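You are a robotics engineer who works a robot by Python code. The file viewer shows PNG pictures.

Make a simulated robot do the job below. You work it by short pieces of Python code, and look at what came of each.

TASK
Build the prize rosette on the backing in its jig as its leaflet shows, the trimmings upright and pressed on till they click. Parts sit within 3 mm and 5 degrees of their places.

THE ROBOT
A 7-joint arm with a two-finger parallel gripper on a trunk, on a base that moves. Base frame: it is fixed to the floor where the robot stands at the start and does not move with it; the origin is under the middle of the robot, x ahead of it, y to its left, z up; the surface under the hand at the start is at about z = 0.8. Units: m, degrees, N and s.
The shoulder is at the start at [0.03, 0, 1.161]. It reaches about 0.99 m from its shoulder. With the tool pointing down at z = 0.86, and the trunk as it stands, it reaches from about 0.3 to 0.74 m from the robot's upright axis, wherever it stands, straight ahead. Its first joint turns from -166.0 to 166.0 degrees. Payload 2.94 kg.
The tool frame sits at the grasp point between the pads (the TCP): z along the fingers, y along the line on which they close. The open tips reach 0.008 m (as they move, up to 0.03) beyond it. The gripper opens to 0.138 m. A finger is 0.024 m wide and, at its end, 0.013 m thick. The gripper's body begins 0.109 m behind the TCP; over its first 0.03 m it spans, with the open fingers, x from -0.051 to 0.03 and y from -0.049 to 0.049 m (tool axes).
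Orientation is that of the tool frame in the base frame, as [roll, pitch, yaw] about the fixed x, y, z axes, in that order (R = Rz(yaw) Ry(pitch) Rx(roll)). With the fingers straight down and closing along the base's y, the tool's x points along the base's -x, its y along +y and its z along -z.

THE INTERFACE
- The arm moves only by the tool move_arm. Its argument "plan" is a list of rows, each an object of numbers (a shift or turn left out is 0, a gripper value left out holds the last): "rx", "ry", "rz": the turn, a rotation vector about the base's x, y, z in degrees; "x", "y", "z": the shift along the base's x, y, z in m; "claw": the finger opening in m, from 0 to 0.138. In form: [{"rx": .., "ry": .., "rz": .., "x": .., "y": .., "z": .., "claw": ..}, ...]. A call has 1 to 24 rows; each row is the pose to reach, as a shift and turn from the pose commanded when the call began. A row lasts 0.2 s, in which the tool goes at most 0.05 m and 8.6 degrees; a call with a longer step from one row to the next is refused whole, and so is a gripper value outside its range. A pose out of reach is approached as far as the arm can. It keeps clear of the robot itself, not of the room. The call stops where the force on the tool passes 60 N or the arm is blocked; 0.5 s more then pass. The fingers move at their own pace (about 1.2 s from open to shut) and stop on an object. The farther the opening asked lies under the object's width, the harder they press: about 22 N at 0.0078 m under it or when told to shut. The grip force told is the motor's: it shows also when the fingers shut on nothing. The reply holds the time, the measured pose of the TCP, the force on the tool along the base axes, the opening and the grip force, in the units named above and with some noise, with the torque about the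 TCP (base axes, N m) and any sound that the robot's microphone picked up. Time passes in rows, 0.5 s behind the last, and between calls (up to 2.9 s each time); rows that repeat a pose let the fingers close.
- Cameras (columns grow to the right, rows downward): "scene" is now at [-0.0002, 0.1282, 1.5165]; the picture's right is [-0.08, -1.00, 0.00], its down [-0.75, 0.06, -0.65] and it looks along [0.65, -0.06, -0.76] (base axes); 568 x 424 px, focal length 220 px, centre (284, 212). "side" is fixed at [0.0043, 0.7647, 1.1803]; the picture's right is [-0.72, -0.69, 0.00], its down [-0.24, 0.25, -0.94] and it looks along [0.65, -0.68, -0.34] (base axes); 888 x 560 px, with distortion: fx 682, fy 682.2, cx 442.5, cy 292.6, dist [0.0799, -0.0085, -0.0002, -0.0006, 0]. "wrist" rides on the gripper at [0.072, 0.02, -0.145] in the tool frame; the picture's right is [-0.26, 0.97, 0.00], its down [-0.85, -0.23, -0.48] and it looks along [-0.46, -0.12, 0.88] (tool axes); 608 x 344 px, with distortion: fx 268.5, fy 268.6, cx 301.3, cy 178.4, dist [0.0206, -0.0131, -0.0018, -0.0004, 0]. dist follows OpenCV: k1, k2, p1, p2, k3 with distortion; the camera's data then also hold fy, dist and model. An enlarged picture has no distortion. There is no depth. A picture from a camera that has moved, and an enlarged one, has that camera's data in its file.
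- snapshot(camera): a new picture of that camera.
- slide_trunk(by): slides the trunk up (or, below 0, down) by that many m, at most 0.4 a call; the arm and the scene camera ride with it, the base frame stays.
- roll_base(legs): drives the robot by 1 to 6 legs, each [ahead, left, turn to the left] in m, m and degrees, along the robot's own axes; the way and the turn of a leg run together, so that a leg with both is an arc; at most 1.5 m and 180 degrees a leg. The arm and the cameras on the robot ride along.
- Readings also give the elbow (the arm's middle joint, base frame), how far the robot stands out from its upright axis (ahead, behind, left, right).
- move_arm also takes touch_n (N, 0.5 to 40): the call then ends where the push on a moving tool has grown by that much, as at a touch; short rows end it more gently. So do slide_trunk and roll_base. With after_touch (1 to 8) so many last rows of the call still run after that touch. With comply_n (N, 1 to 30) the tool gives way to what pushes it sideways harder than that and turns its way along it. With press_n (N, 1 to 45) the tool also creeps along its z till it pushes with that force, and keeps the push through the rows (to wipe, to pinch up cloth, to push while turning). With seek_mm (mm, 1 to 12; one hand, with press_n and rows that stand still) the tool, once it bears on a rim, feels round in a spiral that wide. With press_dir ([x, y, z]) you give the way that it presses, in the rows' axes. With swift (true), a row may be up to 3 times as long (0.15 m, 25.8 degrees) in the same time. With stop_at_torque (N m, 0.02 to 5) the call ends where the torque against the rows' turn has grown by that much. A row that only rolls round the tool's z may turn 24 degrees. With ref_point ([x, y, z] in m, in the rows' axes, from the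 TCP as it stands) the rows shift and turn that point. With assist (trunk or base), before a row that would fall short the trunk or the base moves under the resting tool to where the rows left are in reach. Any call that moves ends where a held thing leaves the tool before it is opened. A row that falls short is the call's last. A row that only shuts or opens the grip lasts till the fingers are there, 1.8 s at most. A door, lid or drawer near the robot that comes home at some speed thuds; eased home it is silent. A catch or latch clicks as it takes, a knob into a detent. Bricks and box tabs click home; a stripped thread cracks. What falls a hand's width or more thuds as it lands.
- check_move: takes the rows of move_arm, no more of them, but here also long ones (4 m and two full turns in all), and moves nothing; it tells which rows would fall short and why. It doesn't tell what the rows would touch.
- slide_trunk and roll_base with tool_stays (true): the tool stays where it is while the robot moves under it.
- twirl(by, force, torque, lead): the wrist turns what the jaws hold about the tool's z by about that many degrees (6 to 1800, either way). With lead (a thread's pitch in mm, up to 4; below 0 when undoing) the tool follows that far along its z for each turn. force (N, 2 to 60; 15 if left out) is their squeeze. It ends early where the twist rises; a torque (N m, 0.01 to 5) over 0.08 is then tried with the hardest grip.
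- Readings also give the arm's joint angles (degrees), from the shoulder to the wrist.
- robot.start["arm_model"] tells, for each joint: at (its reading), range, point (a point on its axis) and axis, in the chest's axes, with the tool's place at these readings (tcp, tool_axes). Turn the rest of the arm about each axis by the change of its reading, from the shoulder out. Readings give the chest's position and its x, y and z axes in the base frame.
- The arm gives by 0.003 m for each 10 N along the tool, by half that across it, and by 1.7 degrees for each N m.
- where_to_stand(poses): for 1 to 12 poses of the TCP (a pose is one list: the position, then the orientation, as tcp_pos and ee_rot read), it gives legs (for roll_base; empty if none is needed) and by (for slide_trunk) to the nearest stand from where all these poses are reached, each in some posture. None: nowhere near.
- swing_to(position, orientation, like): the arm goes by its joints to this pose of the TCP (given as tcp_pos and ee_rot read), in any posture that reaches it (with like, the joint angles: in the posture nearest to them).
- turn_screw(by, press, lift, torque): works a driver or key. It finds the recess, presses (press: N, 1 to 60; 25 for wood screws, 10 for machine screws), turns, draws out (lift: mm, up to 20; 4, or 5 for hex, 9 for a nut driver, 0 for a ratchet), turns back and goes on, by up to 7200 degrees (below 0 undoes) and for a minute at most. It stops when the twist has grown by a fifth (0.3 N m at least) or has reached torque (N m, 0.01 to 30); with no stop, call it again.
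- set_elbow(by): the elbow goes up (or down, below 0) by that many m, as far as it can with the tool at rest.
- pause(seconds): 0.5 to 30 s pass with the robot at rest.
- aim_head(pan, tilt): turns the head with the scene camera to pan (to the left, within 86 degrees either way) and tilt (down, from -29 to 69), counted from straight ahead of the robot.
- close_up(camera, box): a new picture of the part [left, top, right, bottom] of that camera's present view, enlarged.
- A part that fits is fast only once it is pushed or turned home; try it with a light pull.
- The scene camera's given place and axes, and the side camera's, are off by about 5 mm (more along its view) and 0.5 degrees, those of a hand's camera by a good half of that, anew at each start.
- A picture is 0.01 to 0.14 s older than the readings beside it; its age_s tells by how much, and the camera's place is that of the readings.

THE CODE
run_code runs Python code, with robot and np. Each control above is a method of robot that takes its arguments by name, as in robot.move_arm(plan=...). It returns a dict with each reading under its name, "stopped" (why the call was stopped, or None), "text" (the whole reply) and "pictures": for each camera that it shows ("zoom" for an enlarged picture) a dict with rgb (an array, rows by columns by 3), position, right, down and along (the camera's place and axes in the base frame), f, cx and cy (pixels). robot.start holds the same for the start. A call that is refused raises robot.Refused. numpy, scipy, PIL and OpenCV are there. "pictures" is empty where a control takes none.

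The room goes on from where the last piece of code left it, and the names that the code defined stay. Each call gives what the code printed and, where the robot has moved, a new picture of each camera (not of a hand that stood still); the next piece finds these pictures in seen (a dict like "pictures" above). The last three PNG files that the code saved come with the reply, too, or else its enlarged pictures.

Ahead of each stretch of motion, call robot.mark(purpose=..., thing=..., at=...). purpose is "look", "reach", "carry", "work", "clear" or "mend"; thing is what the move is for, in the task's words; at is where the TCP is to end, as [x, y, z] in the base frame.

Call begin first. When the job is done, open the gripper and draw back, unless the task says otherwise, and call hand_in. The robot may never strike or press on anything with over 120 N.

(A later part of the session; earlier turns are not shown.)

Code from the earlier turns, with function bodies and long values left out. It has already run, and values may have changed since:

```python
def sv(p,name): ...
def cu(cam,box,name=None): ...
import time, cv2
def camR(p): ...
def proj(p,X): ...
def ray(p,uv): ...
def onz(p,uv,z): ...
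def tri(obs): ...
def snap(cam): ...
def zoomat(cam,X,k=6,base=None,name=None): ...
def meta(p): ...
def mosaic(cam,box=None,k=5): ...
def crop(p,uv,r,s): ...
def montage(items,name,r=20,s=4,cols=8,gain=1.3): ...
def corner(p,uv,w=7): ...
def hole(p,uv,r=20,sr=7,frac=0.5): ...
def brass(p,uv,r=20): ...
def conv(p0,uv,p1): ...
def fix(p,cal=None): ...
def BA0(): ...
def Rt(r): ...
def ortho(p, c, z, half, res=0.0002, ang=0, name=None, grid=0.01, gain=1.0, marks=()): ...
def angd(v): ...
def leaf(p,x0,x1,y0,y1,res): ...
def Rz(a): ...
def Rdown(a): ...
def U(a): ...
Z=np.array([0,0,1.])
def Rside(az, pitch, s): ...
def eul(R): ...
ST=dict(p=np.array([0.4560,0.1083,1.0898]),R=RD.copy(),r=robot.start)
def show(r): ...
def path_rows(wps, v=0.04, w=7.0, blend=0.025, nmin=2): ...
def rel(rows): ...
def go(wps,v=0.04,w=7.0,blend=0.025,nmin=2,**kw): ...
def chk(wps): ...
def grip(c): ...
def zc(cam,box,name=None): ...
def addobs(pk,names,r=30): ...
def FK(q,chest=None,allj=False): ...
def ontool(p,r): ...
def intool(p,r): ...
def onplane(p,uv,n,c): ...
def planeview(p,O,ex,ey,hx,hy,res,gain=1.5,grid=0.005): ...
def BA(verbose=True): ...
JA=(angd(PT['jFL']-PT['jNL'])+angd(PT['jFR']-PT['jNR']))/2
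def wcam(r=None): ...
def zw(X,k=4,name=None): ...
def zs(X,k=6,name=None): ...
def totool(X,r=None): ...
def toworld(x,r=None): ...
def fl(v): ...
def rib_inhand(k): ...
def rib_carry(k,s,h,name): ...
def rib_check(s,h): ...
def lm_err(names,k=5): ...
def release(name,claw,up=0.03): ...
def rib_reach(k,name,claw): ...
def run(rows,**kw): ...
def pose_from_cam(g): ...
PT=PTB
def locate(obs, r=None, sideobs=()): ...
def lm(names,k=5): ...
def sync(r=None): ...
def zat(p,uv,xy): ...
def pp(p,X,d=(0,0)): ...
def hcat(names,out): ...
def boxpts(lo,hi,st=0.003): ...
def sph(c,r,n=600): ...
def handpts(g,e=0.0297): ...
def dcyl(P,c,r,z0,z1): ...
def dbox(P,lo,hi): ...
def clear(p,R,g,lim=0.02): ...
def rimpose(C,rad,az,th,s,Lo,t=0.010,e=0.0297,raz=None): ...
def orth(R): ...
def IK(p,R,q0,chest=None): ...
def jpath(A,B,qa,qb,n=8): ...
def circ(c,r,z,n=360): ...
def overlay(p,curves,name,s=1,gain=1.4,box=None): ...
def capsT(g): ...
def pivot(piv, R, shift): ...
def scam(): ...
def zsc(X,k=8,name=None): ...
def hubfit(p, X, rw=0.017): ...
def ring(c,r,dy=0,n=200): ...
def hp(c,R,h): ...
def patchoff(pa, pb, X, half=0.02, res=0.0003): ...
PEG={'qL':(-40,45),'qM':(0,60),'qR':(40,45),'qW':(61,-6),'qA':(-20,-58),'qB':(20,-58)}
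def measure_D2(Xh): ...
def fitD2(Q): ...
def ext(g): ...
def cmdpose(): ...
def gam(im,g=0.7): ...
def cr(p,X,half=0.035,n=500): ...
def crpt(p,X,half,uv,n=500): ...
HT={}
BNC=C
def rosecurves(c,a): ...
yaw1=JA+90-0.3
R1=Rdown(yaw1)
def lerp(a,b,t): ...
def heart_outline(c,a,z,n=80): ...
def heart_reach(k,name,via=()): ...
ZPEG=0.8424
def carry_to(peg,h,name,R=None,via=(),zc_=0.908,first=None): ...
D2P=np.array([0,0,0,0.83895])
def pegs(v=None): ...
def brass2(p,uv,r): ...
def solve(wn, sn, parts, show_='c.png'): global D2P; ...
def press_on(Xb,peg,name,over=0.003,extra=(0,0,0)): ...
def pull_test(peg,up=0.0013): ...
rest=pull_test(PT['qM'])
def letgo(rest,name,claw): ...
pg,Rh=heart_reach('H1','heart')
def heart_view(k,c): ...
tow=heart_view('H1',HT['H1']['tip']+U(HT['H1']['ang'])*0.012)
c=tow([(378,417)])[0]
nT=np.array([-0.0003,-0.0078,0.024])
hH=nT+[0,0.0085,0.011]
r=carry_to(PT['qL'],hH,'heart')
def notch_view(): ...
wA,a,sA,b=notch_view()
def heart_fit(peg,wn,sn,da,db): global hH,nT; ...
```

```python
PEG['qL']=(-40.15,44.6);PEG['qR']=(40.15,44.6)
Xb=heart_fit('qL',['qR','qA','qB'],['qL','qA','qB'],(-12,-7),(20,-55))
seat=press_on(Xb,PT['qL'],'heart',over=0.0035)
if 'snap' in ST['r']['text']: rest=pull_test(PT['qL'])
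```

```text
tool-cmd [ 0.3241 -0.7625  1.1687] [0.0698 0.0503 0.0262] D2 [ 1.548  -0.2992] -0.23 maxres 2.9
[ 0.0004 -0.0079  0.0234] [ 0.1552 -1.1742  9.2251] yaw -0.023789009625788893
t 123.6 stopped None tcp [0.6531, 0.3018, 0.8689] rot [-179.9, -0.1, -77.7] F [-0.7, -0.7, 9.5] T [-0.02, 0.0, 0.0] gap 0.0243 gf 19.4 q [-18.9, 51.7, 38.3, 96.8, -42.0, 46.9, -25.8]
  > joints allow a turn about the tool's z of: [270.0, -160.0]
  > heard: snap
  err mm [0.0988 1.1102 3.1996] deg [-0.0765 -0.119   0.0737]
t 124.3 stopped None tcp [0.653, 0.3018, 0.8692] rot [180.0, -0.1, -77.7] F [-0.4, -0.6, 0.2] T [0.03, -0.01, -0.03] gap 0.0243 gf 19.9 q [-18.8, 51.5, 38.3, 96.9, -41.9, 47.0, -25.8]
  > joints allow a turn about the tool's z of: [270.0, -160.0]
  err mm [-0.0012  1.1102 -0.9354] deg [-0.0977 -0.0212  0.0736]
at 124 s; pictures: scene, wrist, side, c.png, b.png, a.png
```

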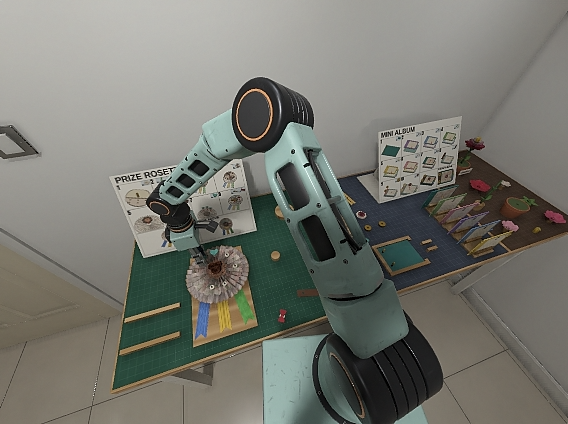

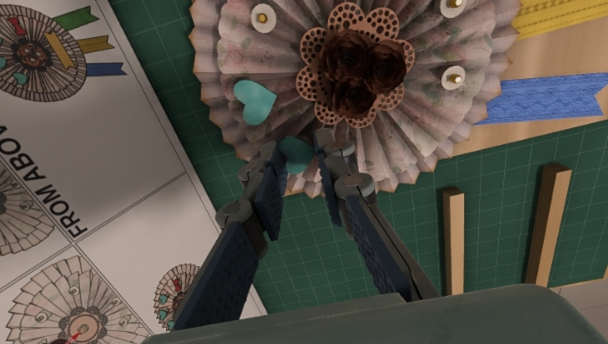

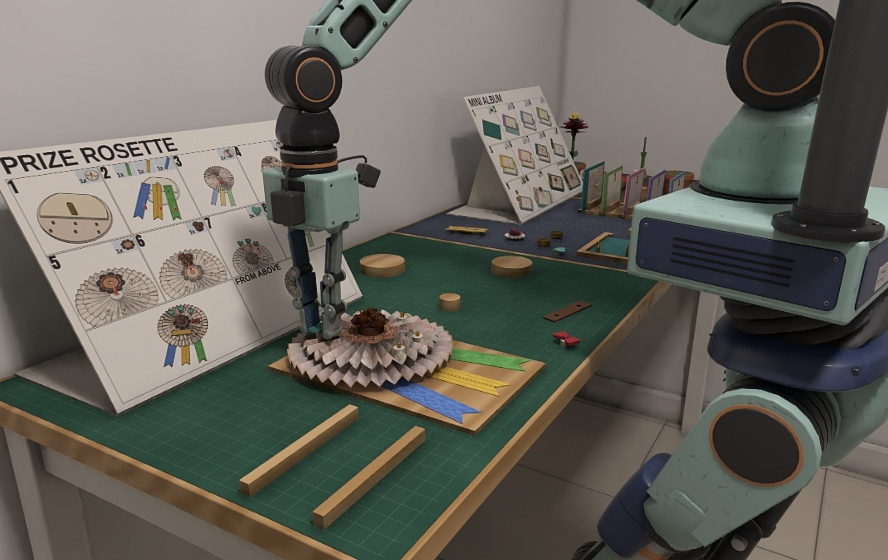

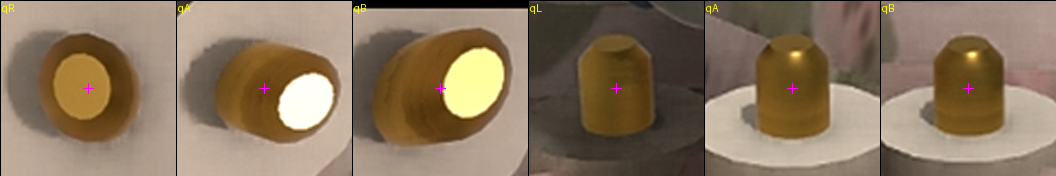

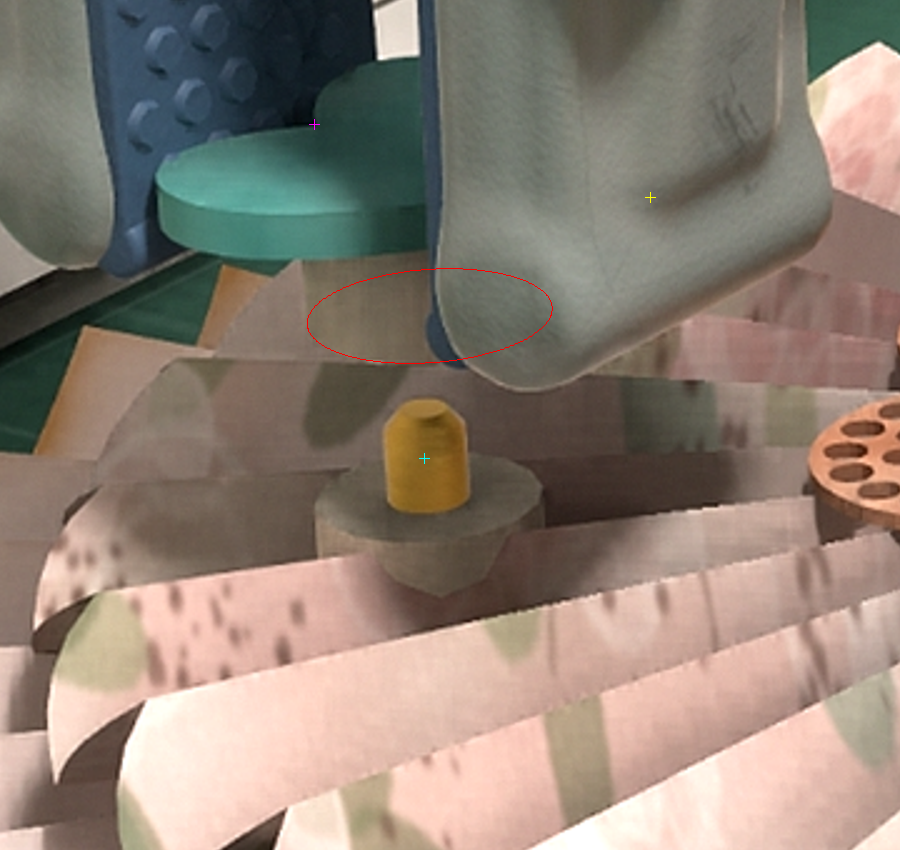

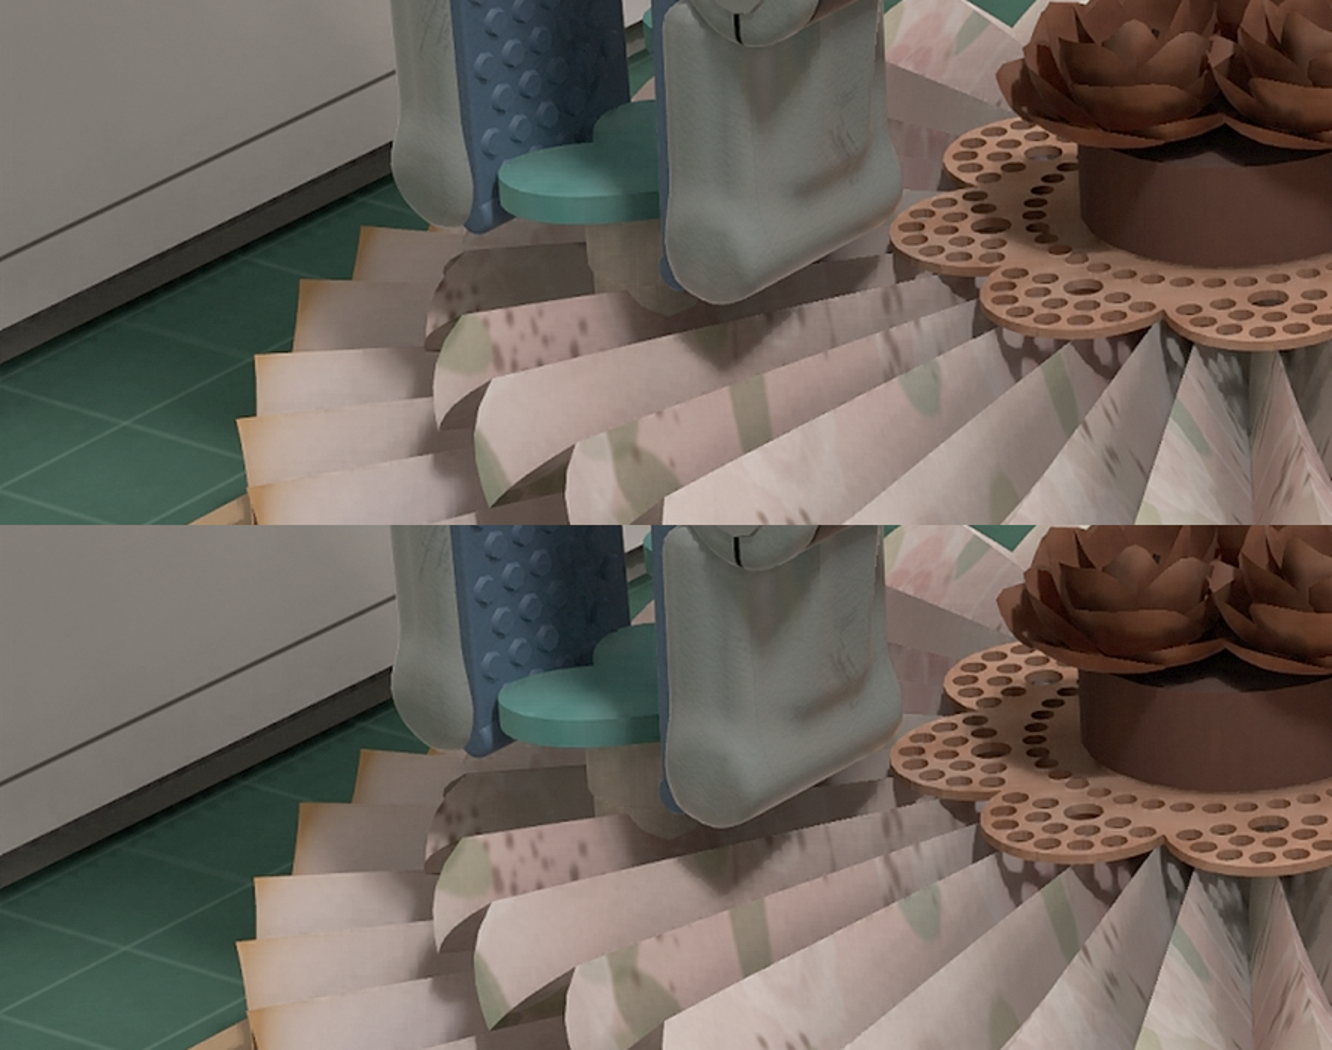

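```python
a0=zs(PT['qL'],8);r=run([(ST['p']+Z*0.001,ST['R'],None)]);b0=zs(PT['qL'],8)
def rise(a0,b0,box):
    l,t,r_,b_=box;g=lambda p:cv2.cvtColor(p['rgb'][t:b_,l:r_],cv2.COLOR_RGB2GRAY).astype(np.float32)
    (dx,dy),_=cv2.phaseCorrelate(g(a0),g(b0),cv2.createHanningWindow((r_-l,b_-t),cv2.CV_32F));return round(-dy,2)
up_h,up_d=rise(a0,b0,(280,150,440,280)),rise(a0,b0,(280,335,440,450));print('rise px: hand',up_h,'disc',up_d)
assert up_d>0.6*up_h>0.5
letgo(rest+Z*0.0008,'heart',0.030)
H=HT['H3'];c=H['tip']+U(H['ang'])*0.012;yaw=H['ang']+90-0.2;Rh=Rdown(yaw);pg=np.r_[c[:2],0.834]
robot.mark(purpose='reach',thing='heart',at=fl(pg))
a=np.r_[ST['p'][:2],0.92];b=np.r_[pg[:2],0.895]
rows=path_rows([(ST['p']+Z*0.025,ST['R']),(a,Rdown(yaw1-3)),(lerp(a,b,.5)+Z*.015,Rdown((yaw1+yaw)/2)),(b,Rdown(yaw+3)),(pg+Z*0.018,Rh)],v=0.04,w=8.4,blend=0.02);print(len(rows))
assert len(rows)<=24 and 'every row' in chk(rows)['text']
r=run(rows)
wA=zw(c,3);im,tow=ortho(fix(ontool(wA,cmdpose())),ST['p'],0.8108,0.04,0.0001,angd(-ST['R'][:,1]),'a.png',0.005,2)
```

```text
t 124.8 stopped None tcp [0.6536, 0.3016, 0.8712] rot [180.0, -0.1, -77.7] F [0.5, -0.1, -1.1] T [0.01, -0.03, 0.0] gap 0.0243 gf 19.6 q [-18.7, 51.4, 38.4, 97.0, -41.8, 46.9, -25.8]
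  > joints allow a turn about the tool's z of: [270.0, -160.0]
  err mm [0.5988 0.9102 0.0646] deg [-0.0977 -0.0212  0.0736]
rise px: hand 2.32 disc 2.75
t 125.5 stopped None tcp [0.653, 0.302, 0.87] rot [-179.9, 0.0, -77.4] F [0.8, 0.4, 0.6] T [-0.02, -0.01, 0.0] gap 0.0296 gf 0.0 q [-18.7, 51.5, 38.4, 97.0, -42.0, 46.8, -26.0]
  > joints allow a turn about the tool's z of: [270.0, -160.0]
  err mm [-0.0012  1.3102  0.3646] deg [ 0.0215 -0.0977  0.3736]
23
every row is in reach
t 130.6 stopped None tcp [0.7045, -0.2917, 0.8519] rot [-179.5, -0.1, 125.2] F [1.0, -0.5, 0.4] T [0.02, 0.02, -0.01] gap 0.0296 gf 0.1 q [29.6, 41.0, 2.6, 108.6, -4.1, 30.6, 30.6]
  > joints allow a turn about the tool's z of: [190.0, -250.0]
  err mm [ 0.3724  0.591  -0.1   ] deg [-0.205   0.4669  0.3801]
at 131 s; pictures: scene, wrist, side, a.png
```

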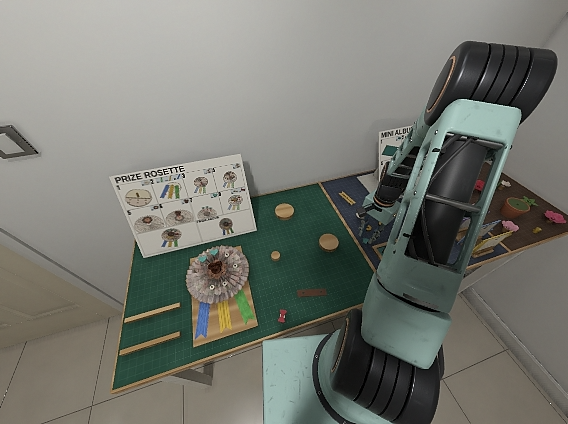

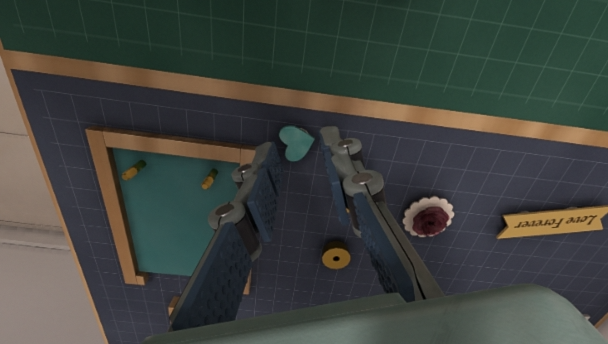

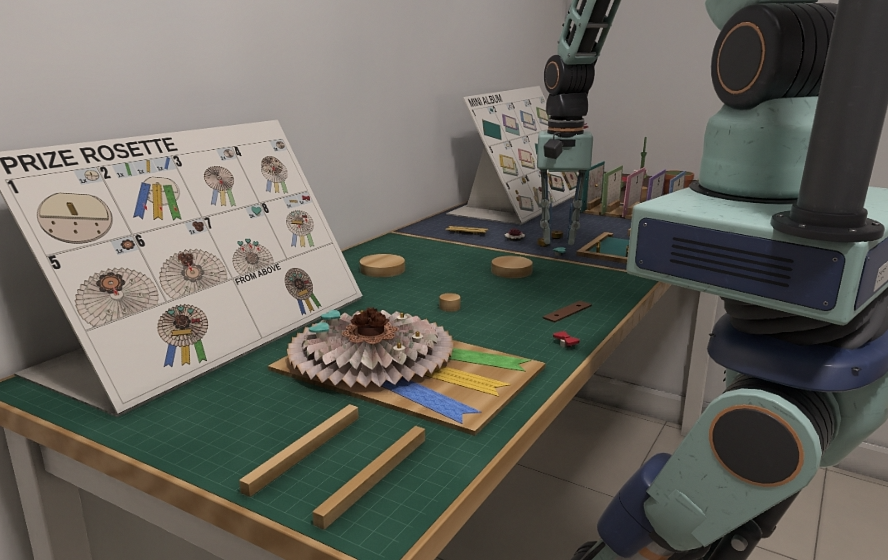

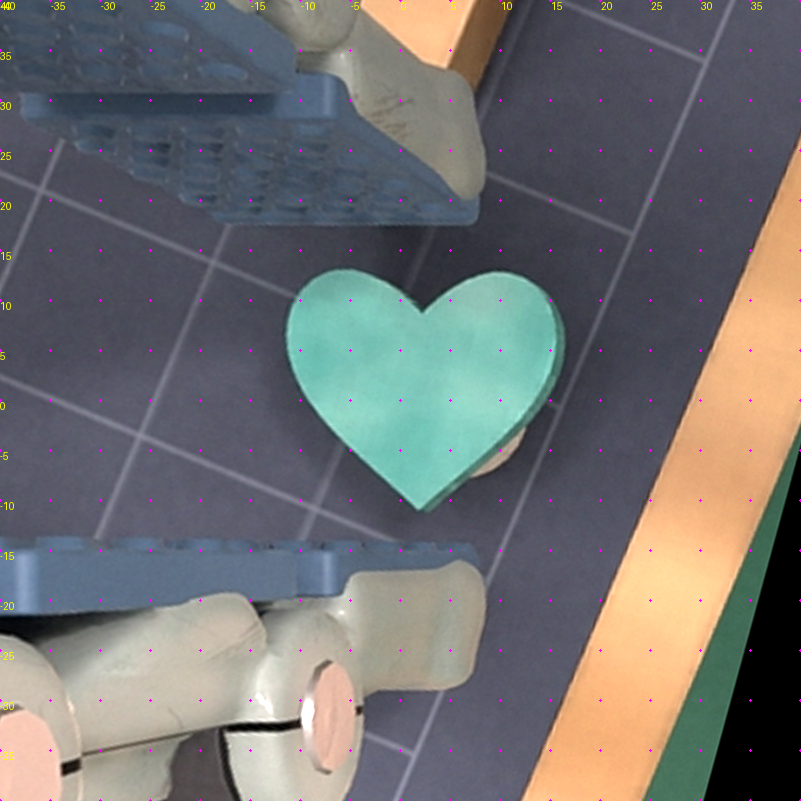

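```python
c=tow([(420,391)])[0];Rh=Rdown(yaw-0.8)
r=go([(np.r_[c[:2],0.846],Rh),(np.r_[c[:2],0.8345],Rh)],v=0.006,blend=0.002,touch_n=4)
assert not r['stopped']
r=grip(0.014);assert 0.022<r['finger_gap']<0.026
nT=np.array([0,-0.0079,0.0236]);hH=nT+[0,0.0085,0.011]
mid=np.r_[(ST['p'][:2]+PT['qR'][:2])/2,0.905]
tp=hp(np.r_[PT['qR'][:2],ZPEG+0.004],R1,hH)[0]
robot.mark(purpose='carry',thing='heart',at=fl(tp-Z*0.0105))
rows=path_rows([(ST['p']+Z*0.022,Rh),(ST['p']+Z*0.045,Rdown(yaw+3)),(mid,Rdown((yaw+yaw1)/2)),(np.r_[tp[:2],0.912],Rdown(yaw1-4)),(tp,R1)],v=0.038,w=8.4,blend=0.018);print(len(rows))
assert len(rows)<=24 and 'every row' in chk(rows)['text']
r=run(rows)
wA,a,sA,b=notch_view()
```

```text
t 132.2 stopped None tcp [0.7029, -0.2899, 0.835] rot [-179.6, 0.0, 124.2] F [-1.0, 0.1, -0.4] T [0.0, 0.02, 0.01] gap 0.0296 gf 0.0 q [29.2, 43.2, 2.1, 108.8, -3.8, 28.2, 31.4]
  > joints allow a turn about the tool's z of: [190.0, -250.0]
  err mm [0.6533 1.2631 0.5   ] deg [-0.2243  0.3312  0.1797]
t 132.8 stopped None tcp [0.7029, -0.29, 0.835] rot [-179.6, 0.0, 124.2] F [0.6, 0.4, -0.7] T [-0.05, 0.0, 0.01] gap 0.0238 gf 20.2 q [29.2, 43.2, 2.1, 108.8, -3.8, 28.2, 31.4]
  > mean force: [-0.2, 0.37, 0.01]
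  > joints allow a turn about the tool's z of: [190.0, -250.0]
  err mm [0.6533 1.1631 0.5   ] deg [-0.2243  0.3312  0.1797]
23
every row is in reach
t 137.8 stopped None tcp [0.6711, 0.2219, 0.8796] rot [-179.8, 0.3, -77.3] F [0.7, 0.2, 0.4] T [0.01, 0.0, -0.01] gap 0.0238 gf 19.5 q [-7.7, 46.2, 39.4, 106.5, -42.1, 42.6, -31.9]
  > joints allow a turn about the tool's z of: [280.0, -160.0]
  err mm [ 0.5948  0.7606 -1.4   ] deg [ 0.3361 -0.1305  0.4731]
at 138 s; pictures: scene, wrist, side, a.png
```

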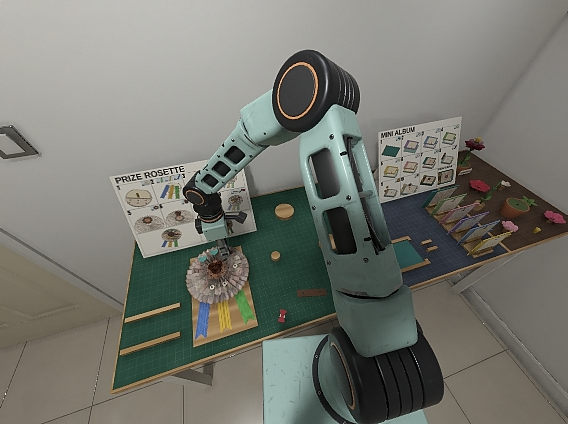

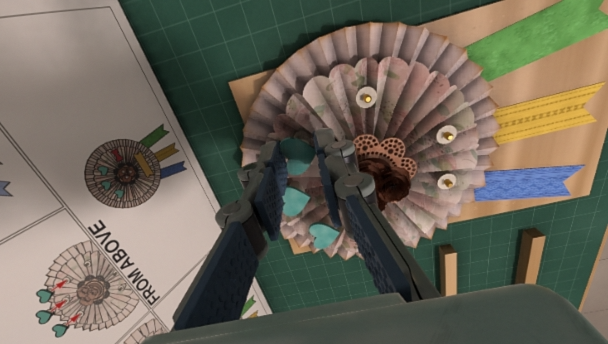

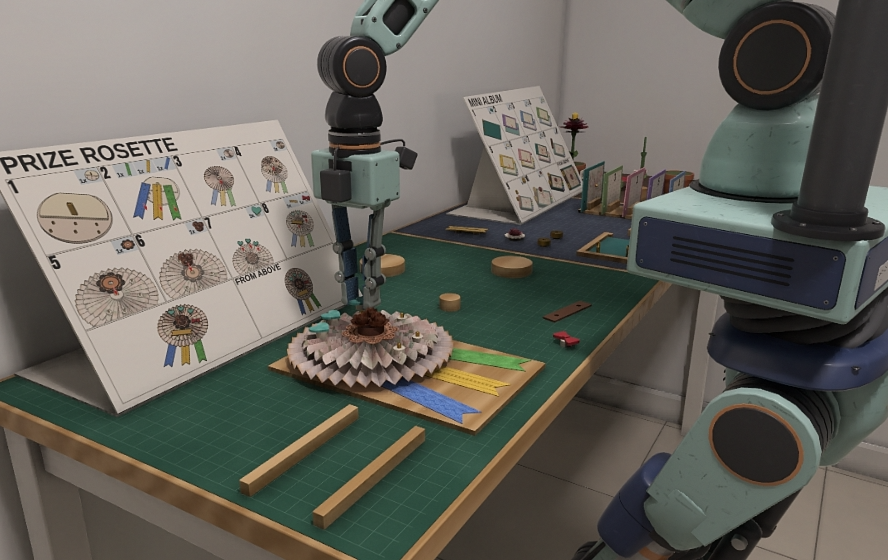

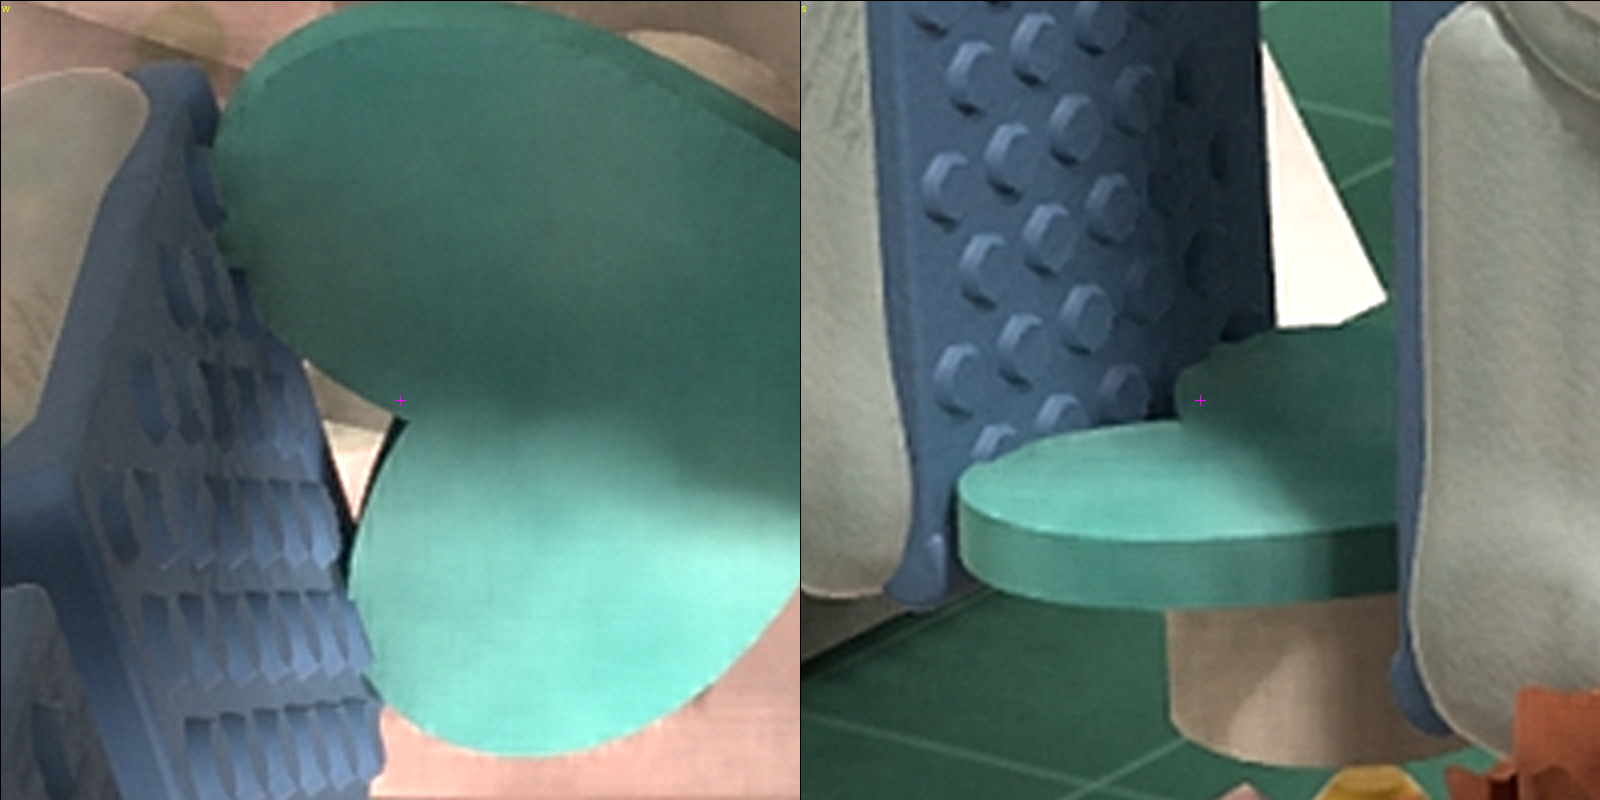

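```python
Xb=heart_fit('qR',['qW','qA','qB'],['qW','qA','qB'],(10,19),(-20,18))
```

```text
tool-cmd [ 0.4628 -0.1025 -0.0245] [0.0203 0.0035 0.0917] D2 [1.6041 0.1688] -0.43 maxres 2.29
[-0.001  -0.0079  0.0242] [0.2691 0.5866 6.7854] yaw 0.04170049918904617
at 138 s; pictures: c.png, b.png
```

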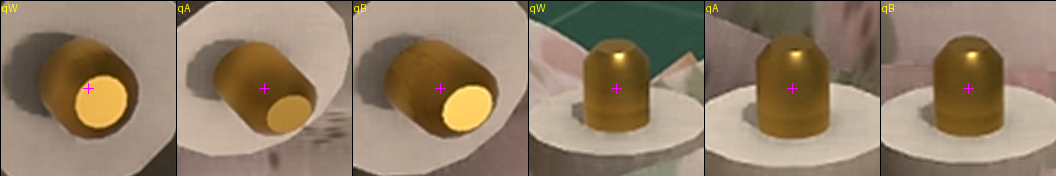

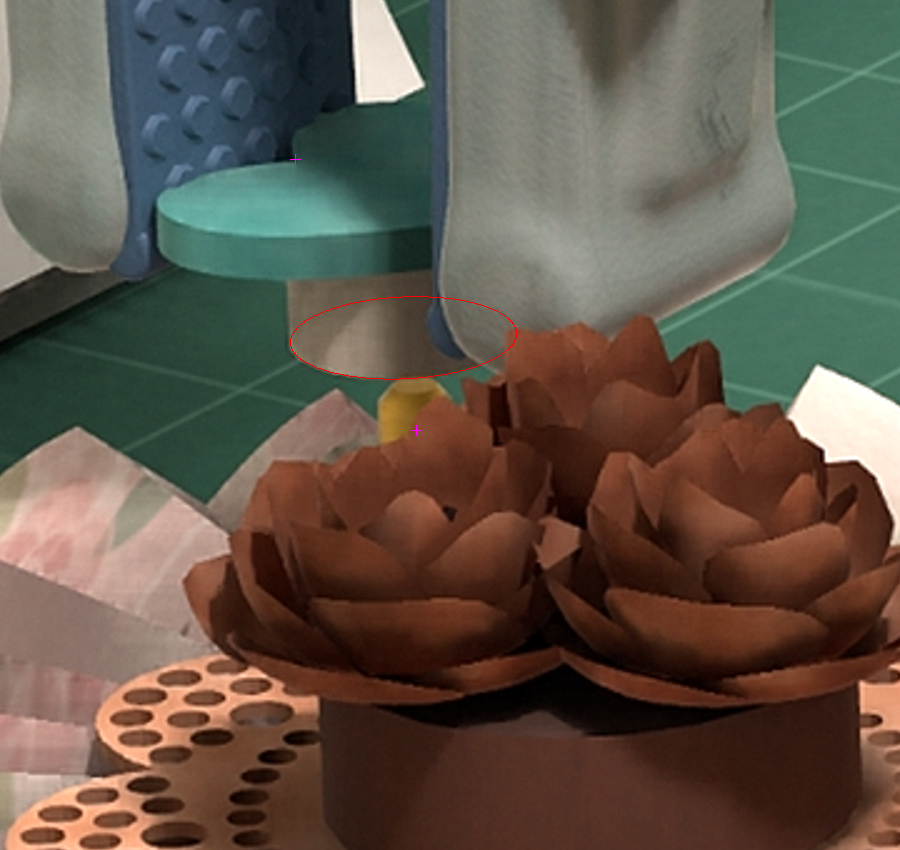

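```python
seat=press_on(Xb,PT['qR'],'heart',over=0.0035)
if 'snap' in ST['r']['text']:
    a0=zs(PT['qR'],8);rest=pull_test(PT['qR'],0.002);b0=zs(PT['qR'],8)
    print('rise hand',rise(a0,b0,(280,100,440,260)),'middle heart/disc',rise(a0,b0,(100,290,300,420)))
```

```text
t 139.7 stopped None tcp [0.67, 0.2211, 0.8706] rot [180.0, -0.3, -77.3] F [-0.8, -0.2, 7.5] T [0.0, 0.07, -0.02] gap 0.0238 gf 20.3 q [-8.7, 47.3, 38.2, 106.1, -43.0, 42.1, -31.1]
  > joints allow a turn about the tool's z of: [280.0, -160.0]
  > heard: snap
  err mm [-0.2361  0.5472  2.8944] deg [-0.2929 -0.0647  0.4736]
t 140.5 stopped None tcp [0.67, 0.2219, 0.8715] rot [180.0, -0.3, -77.3] F [-0.4, 0.2, -0.2] T [0.01, -0.06, 0.01] gap 0.0238 gf 19.6 q [-8.6, 47.1, 38.3, 106.3, -42.8, 42.2, -31.2]
  > joints allow a turn about the tool's z of: [280.0, -160.0]
  err mm [-0.2361  1.3472 -0.6806] deg [-0.2929 -0.0647  0.4736]
rise hand 2.9 middle heart/disc 1.26
at 141 s; pictures: scene, wrist, side, a.png
```

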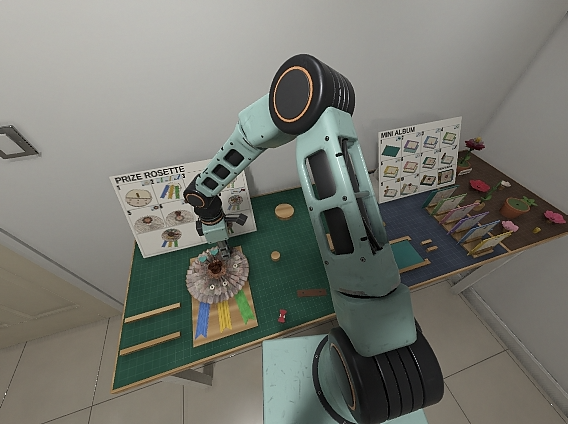

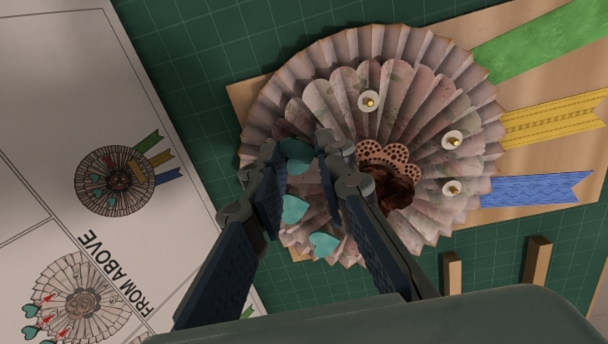

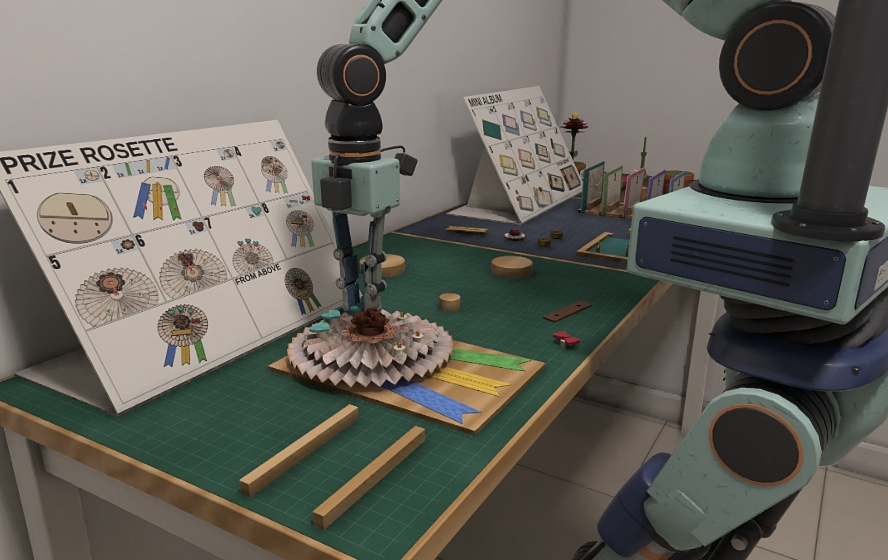

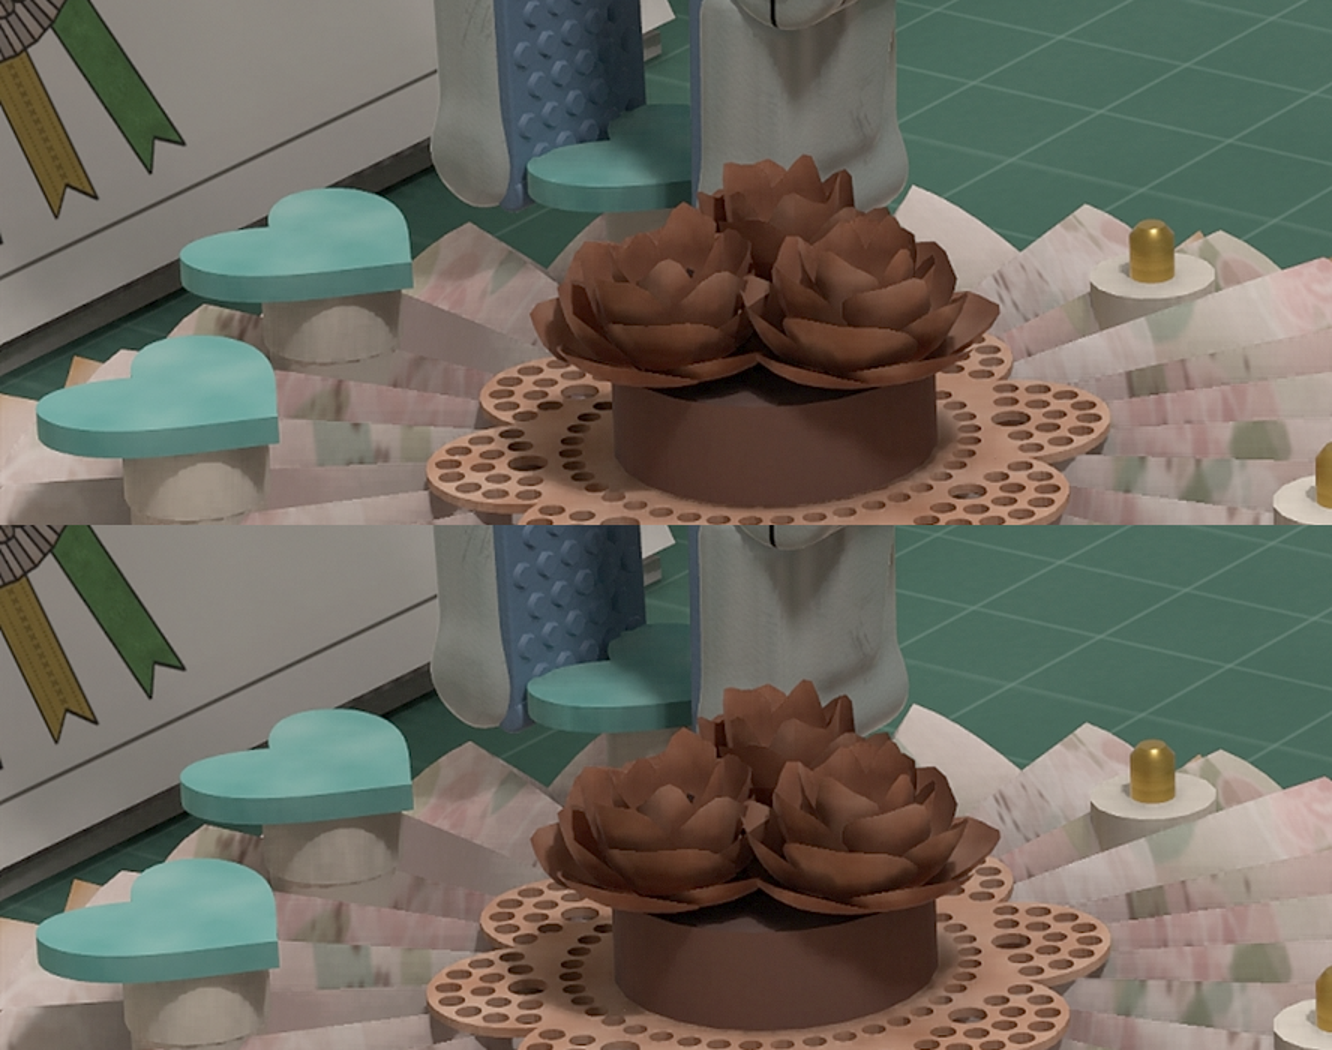

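```python
letgo(rest+Z*0.0008,'heart',0.030)
c=BNC.mean(0);yawB=-153.62+180-0.25;Rb=Rdown(yawB);pg=np.r_[c[:2],0.8335]
robot.mark(purpose='reach',thing='banner',at=fl(pg))
rows=path_rows([(ST['p']+Z*0.025,ST['R']),(ST['p']+Z*0.045,ST['R']),(np.r_[pg[:2],0.895],Rb,0.036),(pg+Z*0.018,Rb)],v=0.04,w=7,blend=0.02);print(len(rows))
assert len(rows)<=24 and 'every row' in chk(rows)['text']
r=run(rows)
wA=zw(c,2);im,tow=ortho(fix(ontool(wA,cmdpose())),ST['p'],0.8098,(0.055,0.03),0.0001,angd(-ST['R'][:,1]),'a.png',0.005,1.5);zs(c,6,'b.png');
```

```text
t 141.2 stopped None tcp [0.6707, 0.2212, 0.8711] rot [180.0, -0.3, -77.3] F [0.1, 0.5, 0.4] T [-0.01, -0.02, 0.02] gap 0.0298 gf 0.1 q [-8.7, 47.2, 38.2, 106.1, -42.9, 42.2, -31.2]
  > joints allow a turn about the tool's z of: [280.0, -160.0]
  err mm [0.4639 0.6472 0.1194] deg [-0.2929 -0.0647  0.4736]
19
every row is in reach
t 145.5 stopped None tcp [0.9317, -0.2861, 0.8517] rot [179.9, 0.1, -153.5] F [-0.1, -0.1, 0.9] T [0.0, 0.02, -0.01] gap 0.0359 gf 0.0 q [27.2, 71.3, 22.8, 47.8, -24.0, 64.4, -35.1]
  > joints allow a turn about the tool's z of: [230.0, -150.0]
  err mm [-1.3561  0.7292  0.2   ] deg [ 0.134  -0.0453  0.3701]
at 145 s; pictures: scene, wrist, side, a.png, b.png
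```

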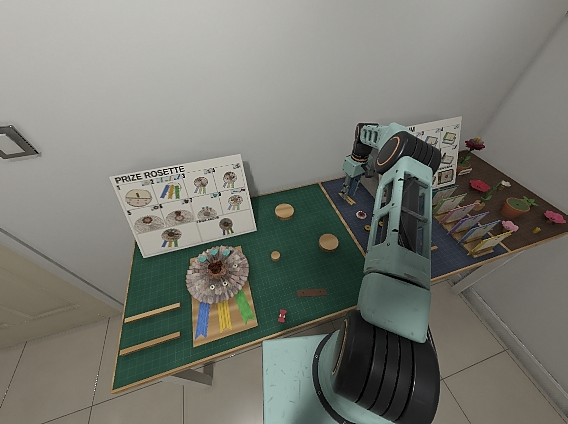

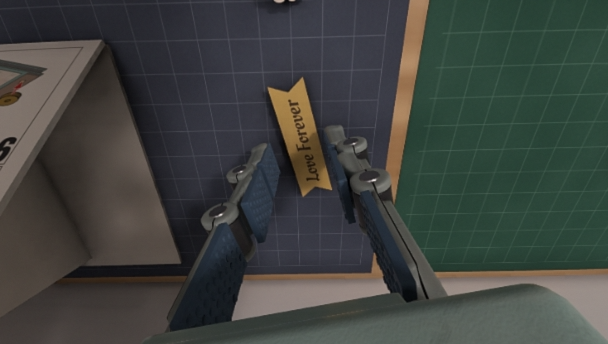

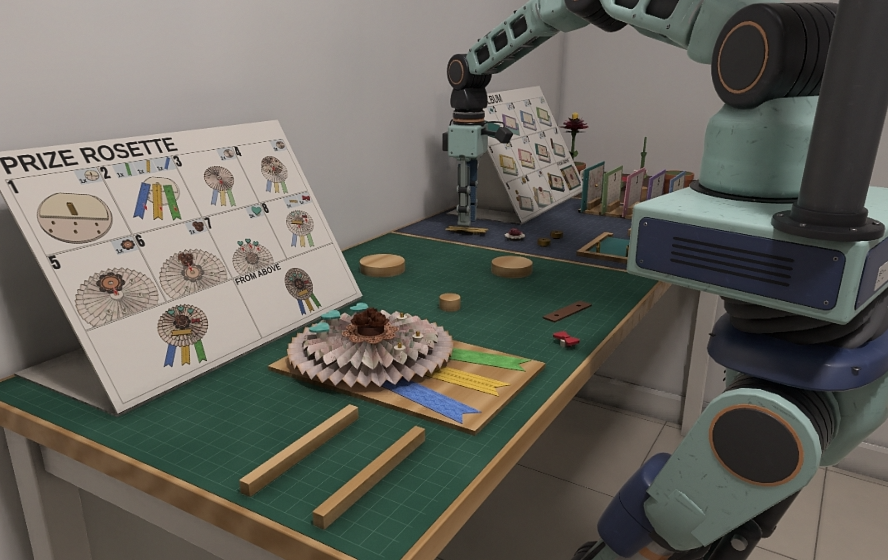

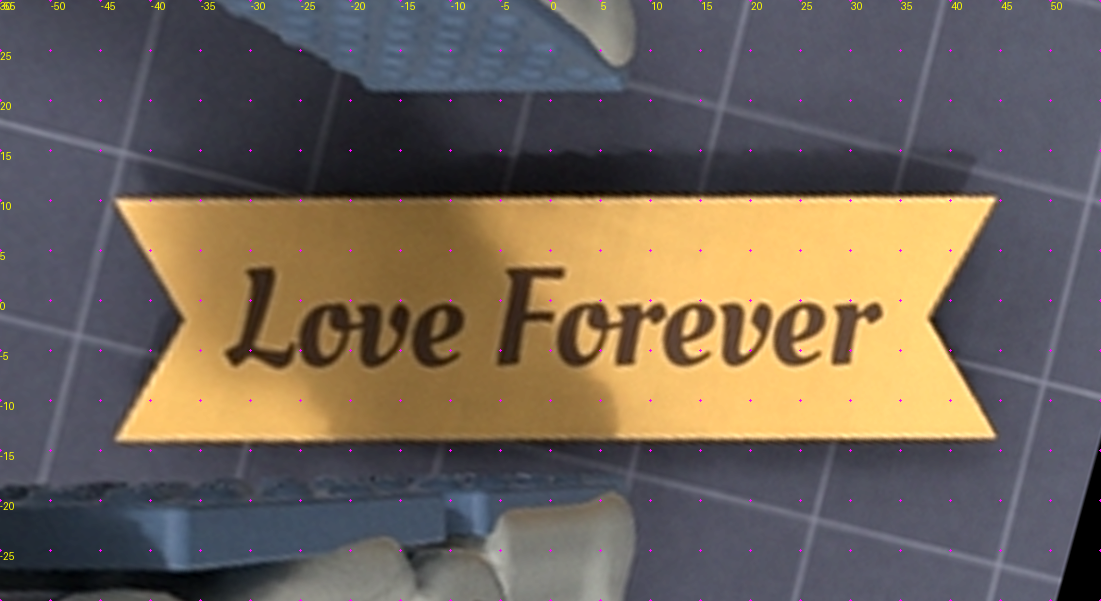

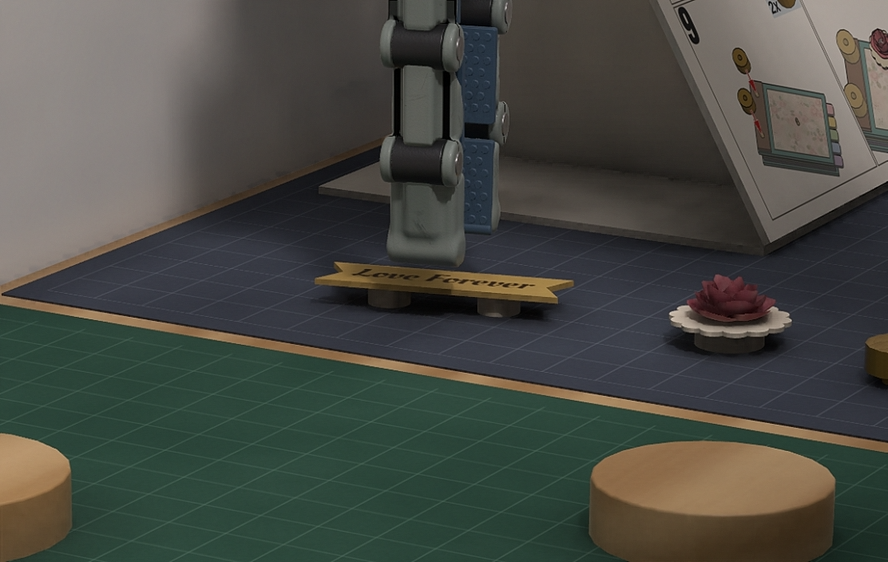

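```python
c=tow([(556,318)])[0]
r=go([(np.r_[c[:2],0.845],Rb),(np.r_[c[:2],0.8335],Rb)],v=0.006,blend=0.002,touch_n=4)
assert not r['stopped']
r=grip(0.014);assert 0.022<r['finger_gap']<0.026
hB=np.array([0,0,0.0337]);pm=(PT['qA']+PT['qB'])/2;R2=Rdown(yaw1+np.degrees(D2P[2]))
tp=hp(np.r_[pm[:2],ZPEG+0.005],R2,hB)[0]
robot.mark(purpose='carry',thing='banner',at=fl(tp-Z*0.0115))
rows=path_rows([(ST['p']+Z*0.05,Rb),(np.r_[tp[:2],0.92]-U(JA)*0.008,R2),(tp,R2)],v=0.038,w=7,blend=0.018);print(len(rows))
assert len(rows)<=24 and 'every row' in chk(rows)['text']
r=run(rows)
cc=cmdpose();CT=np.array([[-.044,-.012,.0237],[-.044,.012,.0237],[.044,-.012,.0237],[.044,.012,.0237],[-.0373,0,.0237],[.0373,0,.0237]])
Ws=[zw(toworld(x),5) for x in CT];sA=zs(toworld(hB,cc),7,'b.png')
aa=[pp(ontool(w_,cc),toworld(x,cc)) for w_,x in zip(Ws,CT)];bb=[pp(sA,toworld(x,cc)) for x in CT]
montage([(str(i),Ws[i],aa[i]) for i in range(6)]+[(str(i),sA,bb[i]) for i in range(6)],'a.png',r=30,s=4,cols=6,gain=1.6)
```

```text
t 147.1 stopped None tcp [0.931, -0.2851, 0.8323] rot [-180.0, 0.1, -153.5] F [0.1, -0.1, -0.1] T [0.02, 0.0, 0.01] gap 0.0359 gf 0.0 q [27.1, 72.7, 22.4, 47.9, -24.1, 62.8, -35.0]
  > joints allow a turn about the tool's z of: [230.0, -150.0]
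  err mm [-0.7247  0.3774 -1.2   ] deg [ 0.0443 -0.0896  0.37  ]
t 147.9 stopped None tcp [0.931, -0.2851, 0.8323] rot [-180.0, 0.1, -153.5] F [0.6, 0.2, -0.1] T [0.01, 0.02, 0.02] gap 0.0241 gf 20.1 q [27.1, 72.7, 22.4, 47.9, -24.2, 62.8, -35.0]
  > mean force: [-0.02, -0.27, -0.1]
  > joints allow a turn about the tool's z of: [230.0, -150.0]
  err mm [-0.7247  0.3774 -1.2   ] deg [ 0.0443 -0.0896  0.37  ]
22
every row is in reach
t 152.7 stopped None tcp [0.5616, 0.239, 0.881] rot [180.0, 0.2, -77.9] F [-0.3, 0.3, -0.2] T [0.0, -0.01, 0.03] gap 0.0241 gf 20.6 q [-15.9, 39.5, 39.7, 120.2, -43.8, 35.6, -15.6]
  > joints allow a turn about the tool's z of: [280.0, -180.0]
  err mm [ 0.4653 -0.0503 -0.1   ] deg [0.1957 0.0414 0.2997]
at 153 s; pictures: scene, wrist, side, b.png, a.png
```

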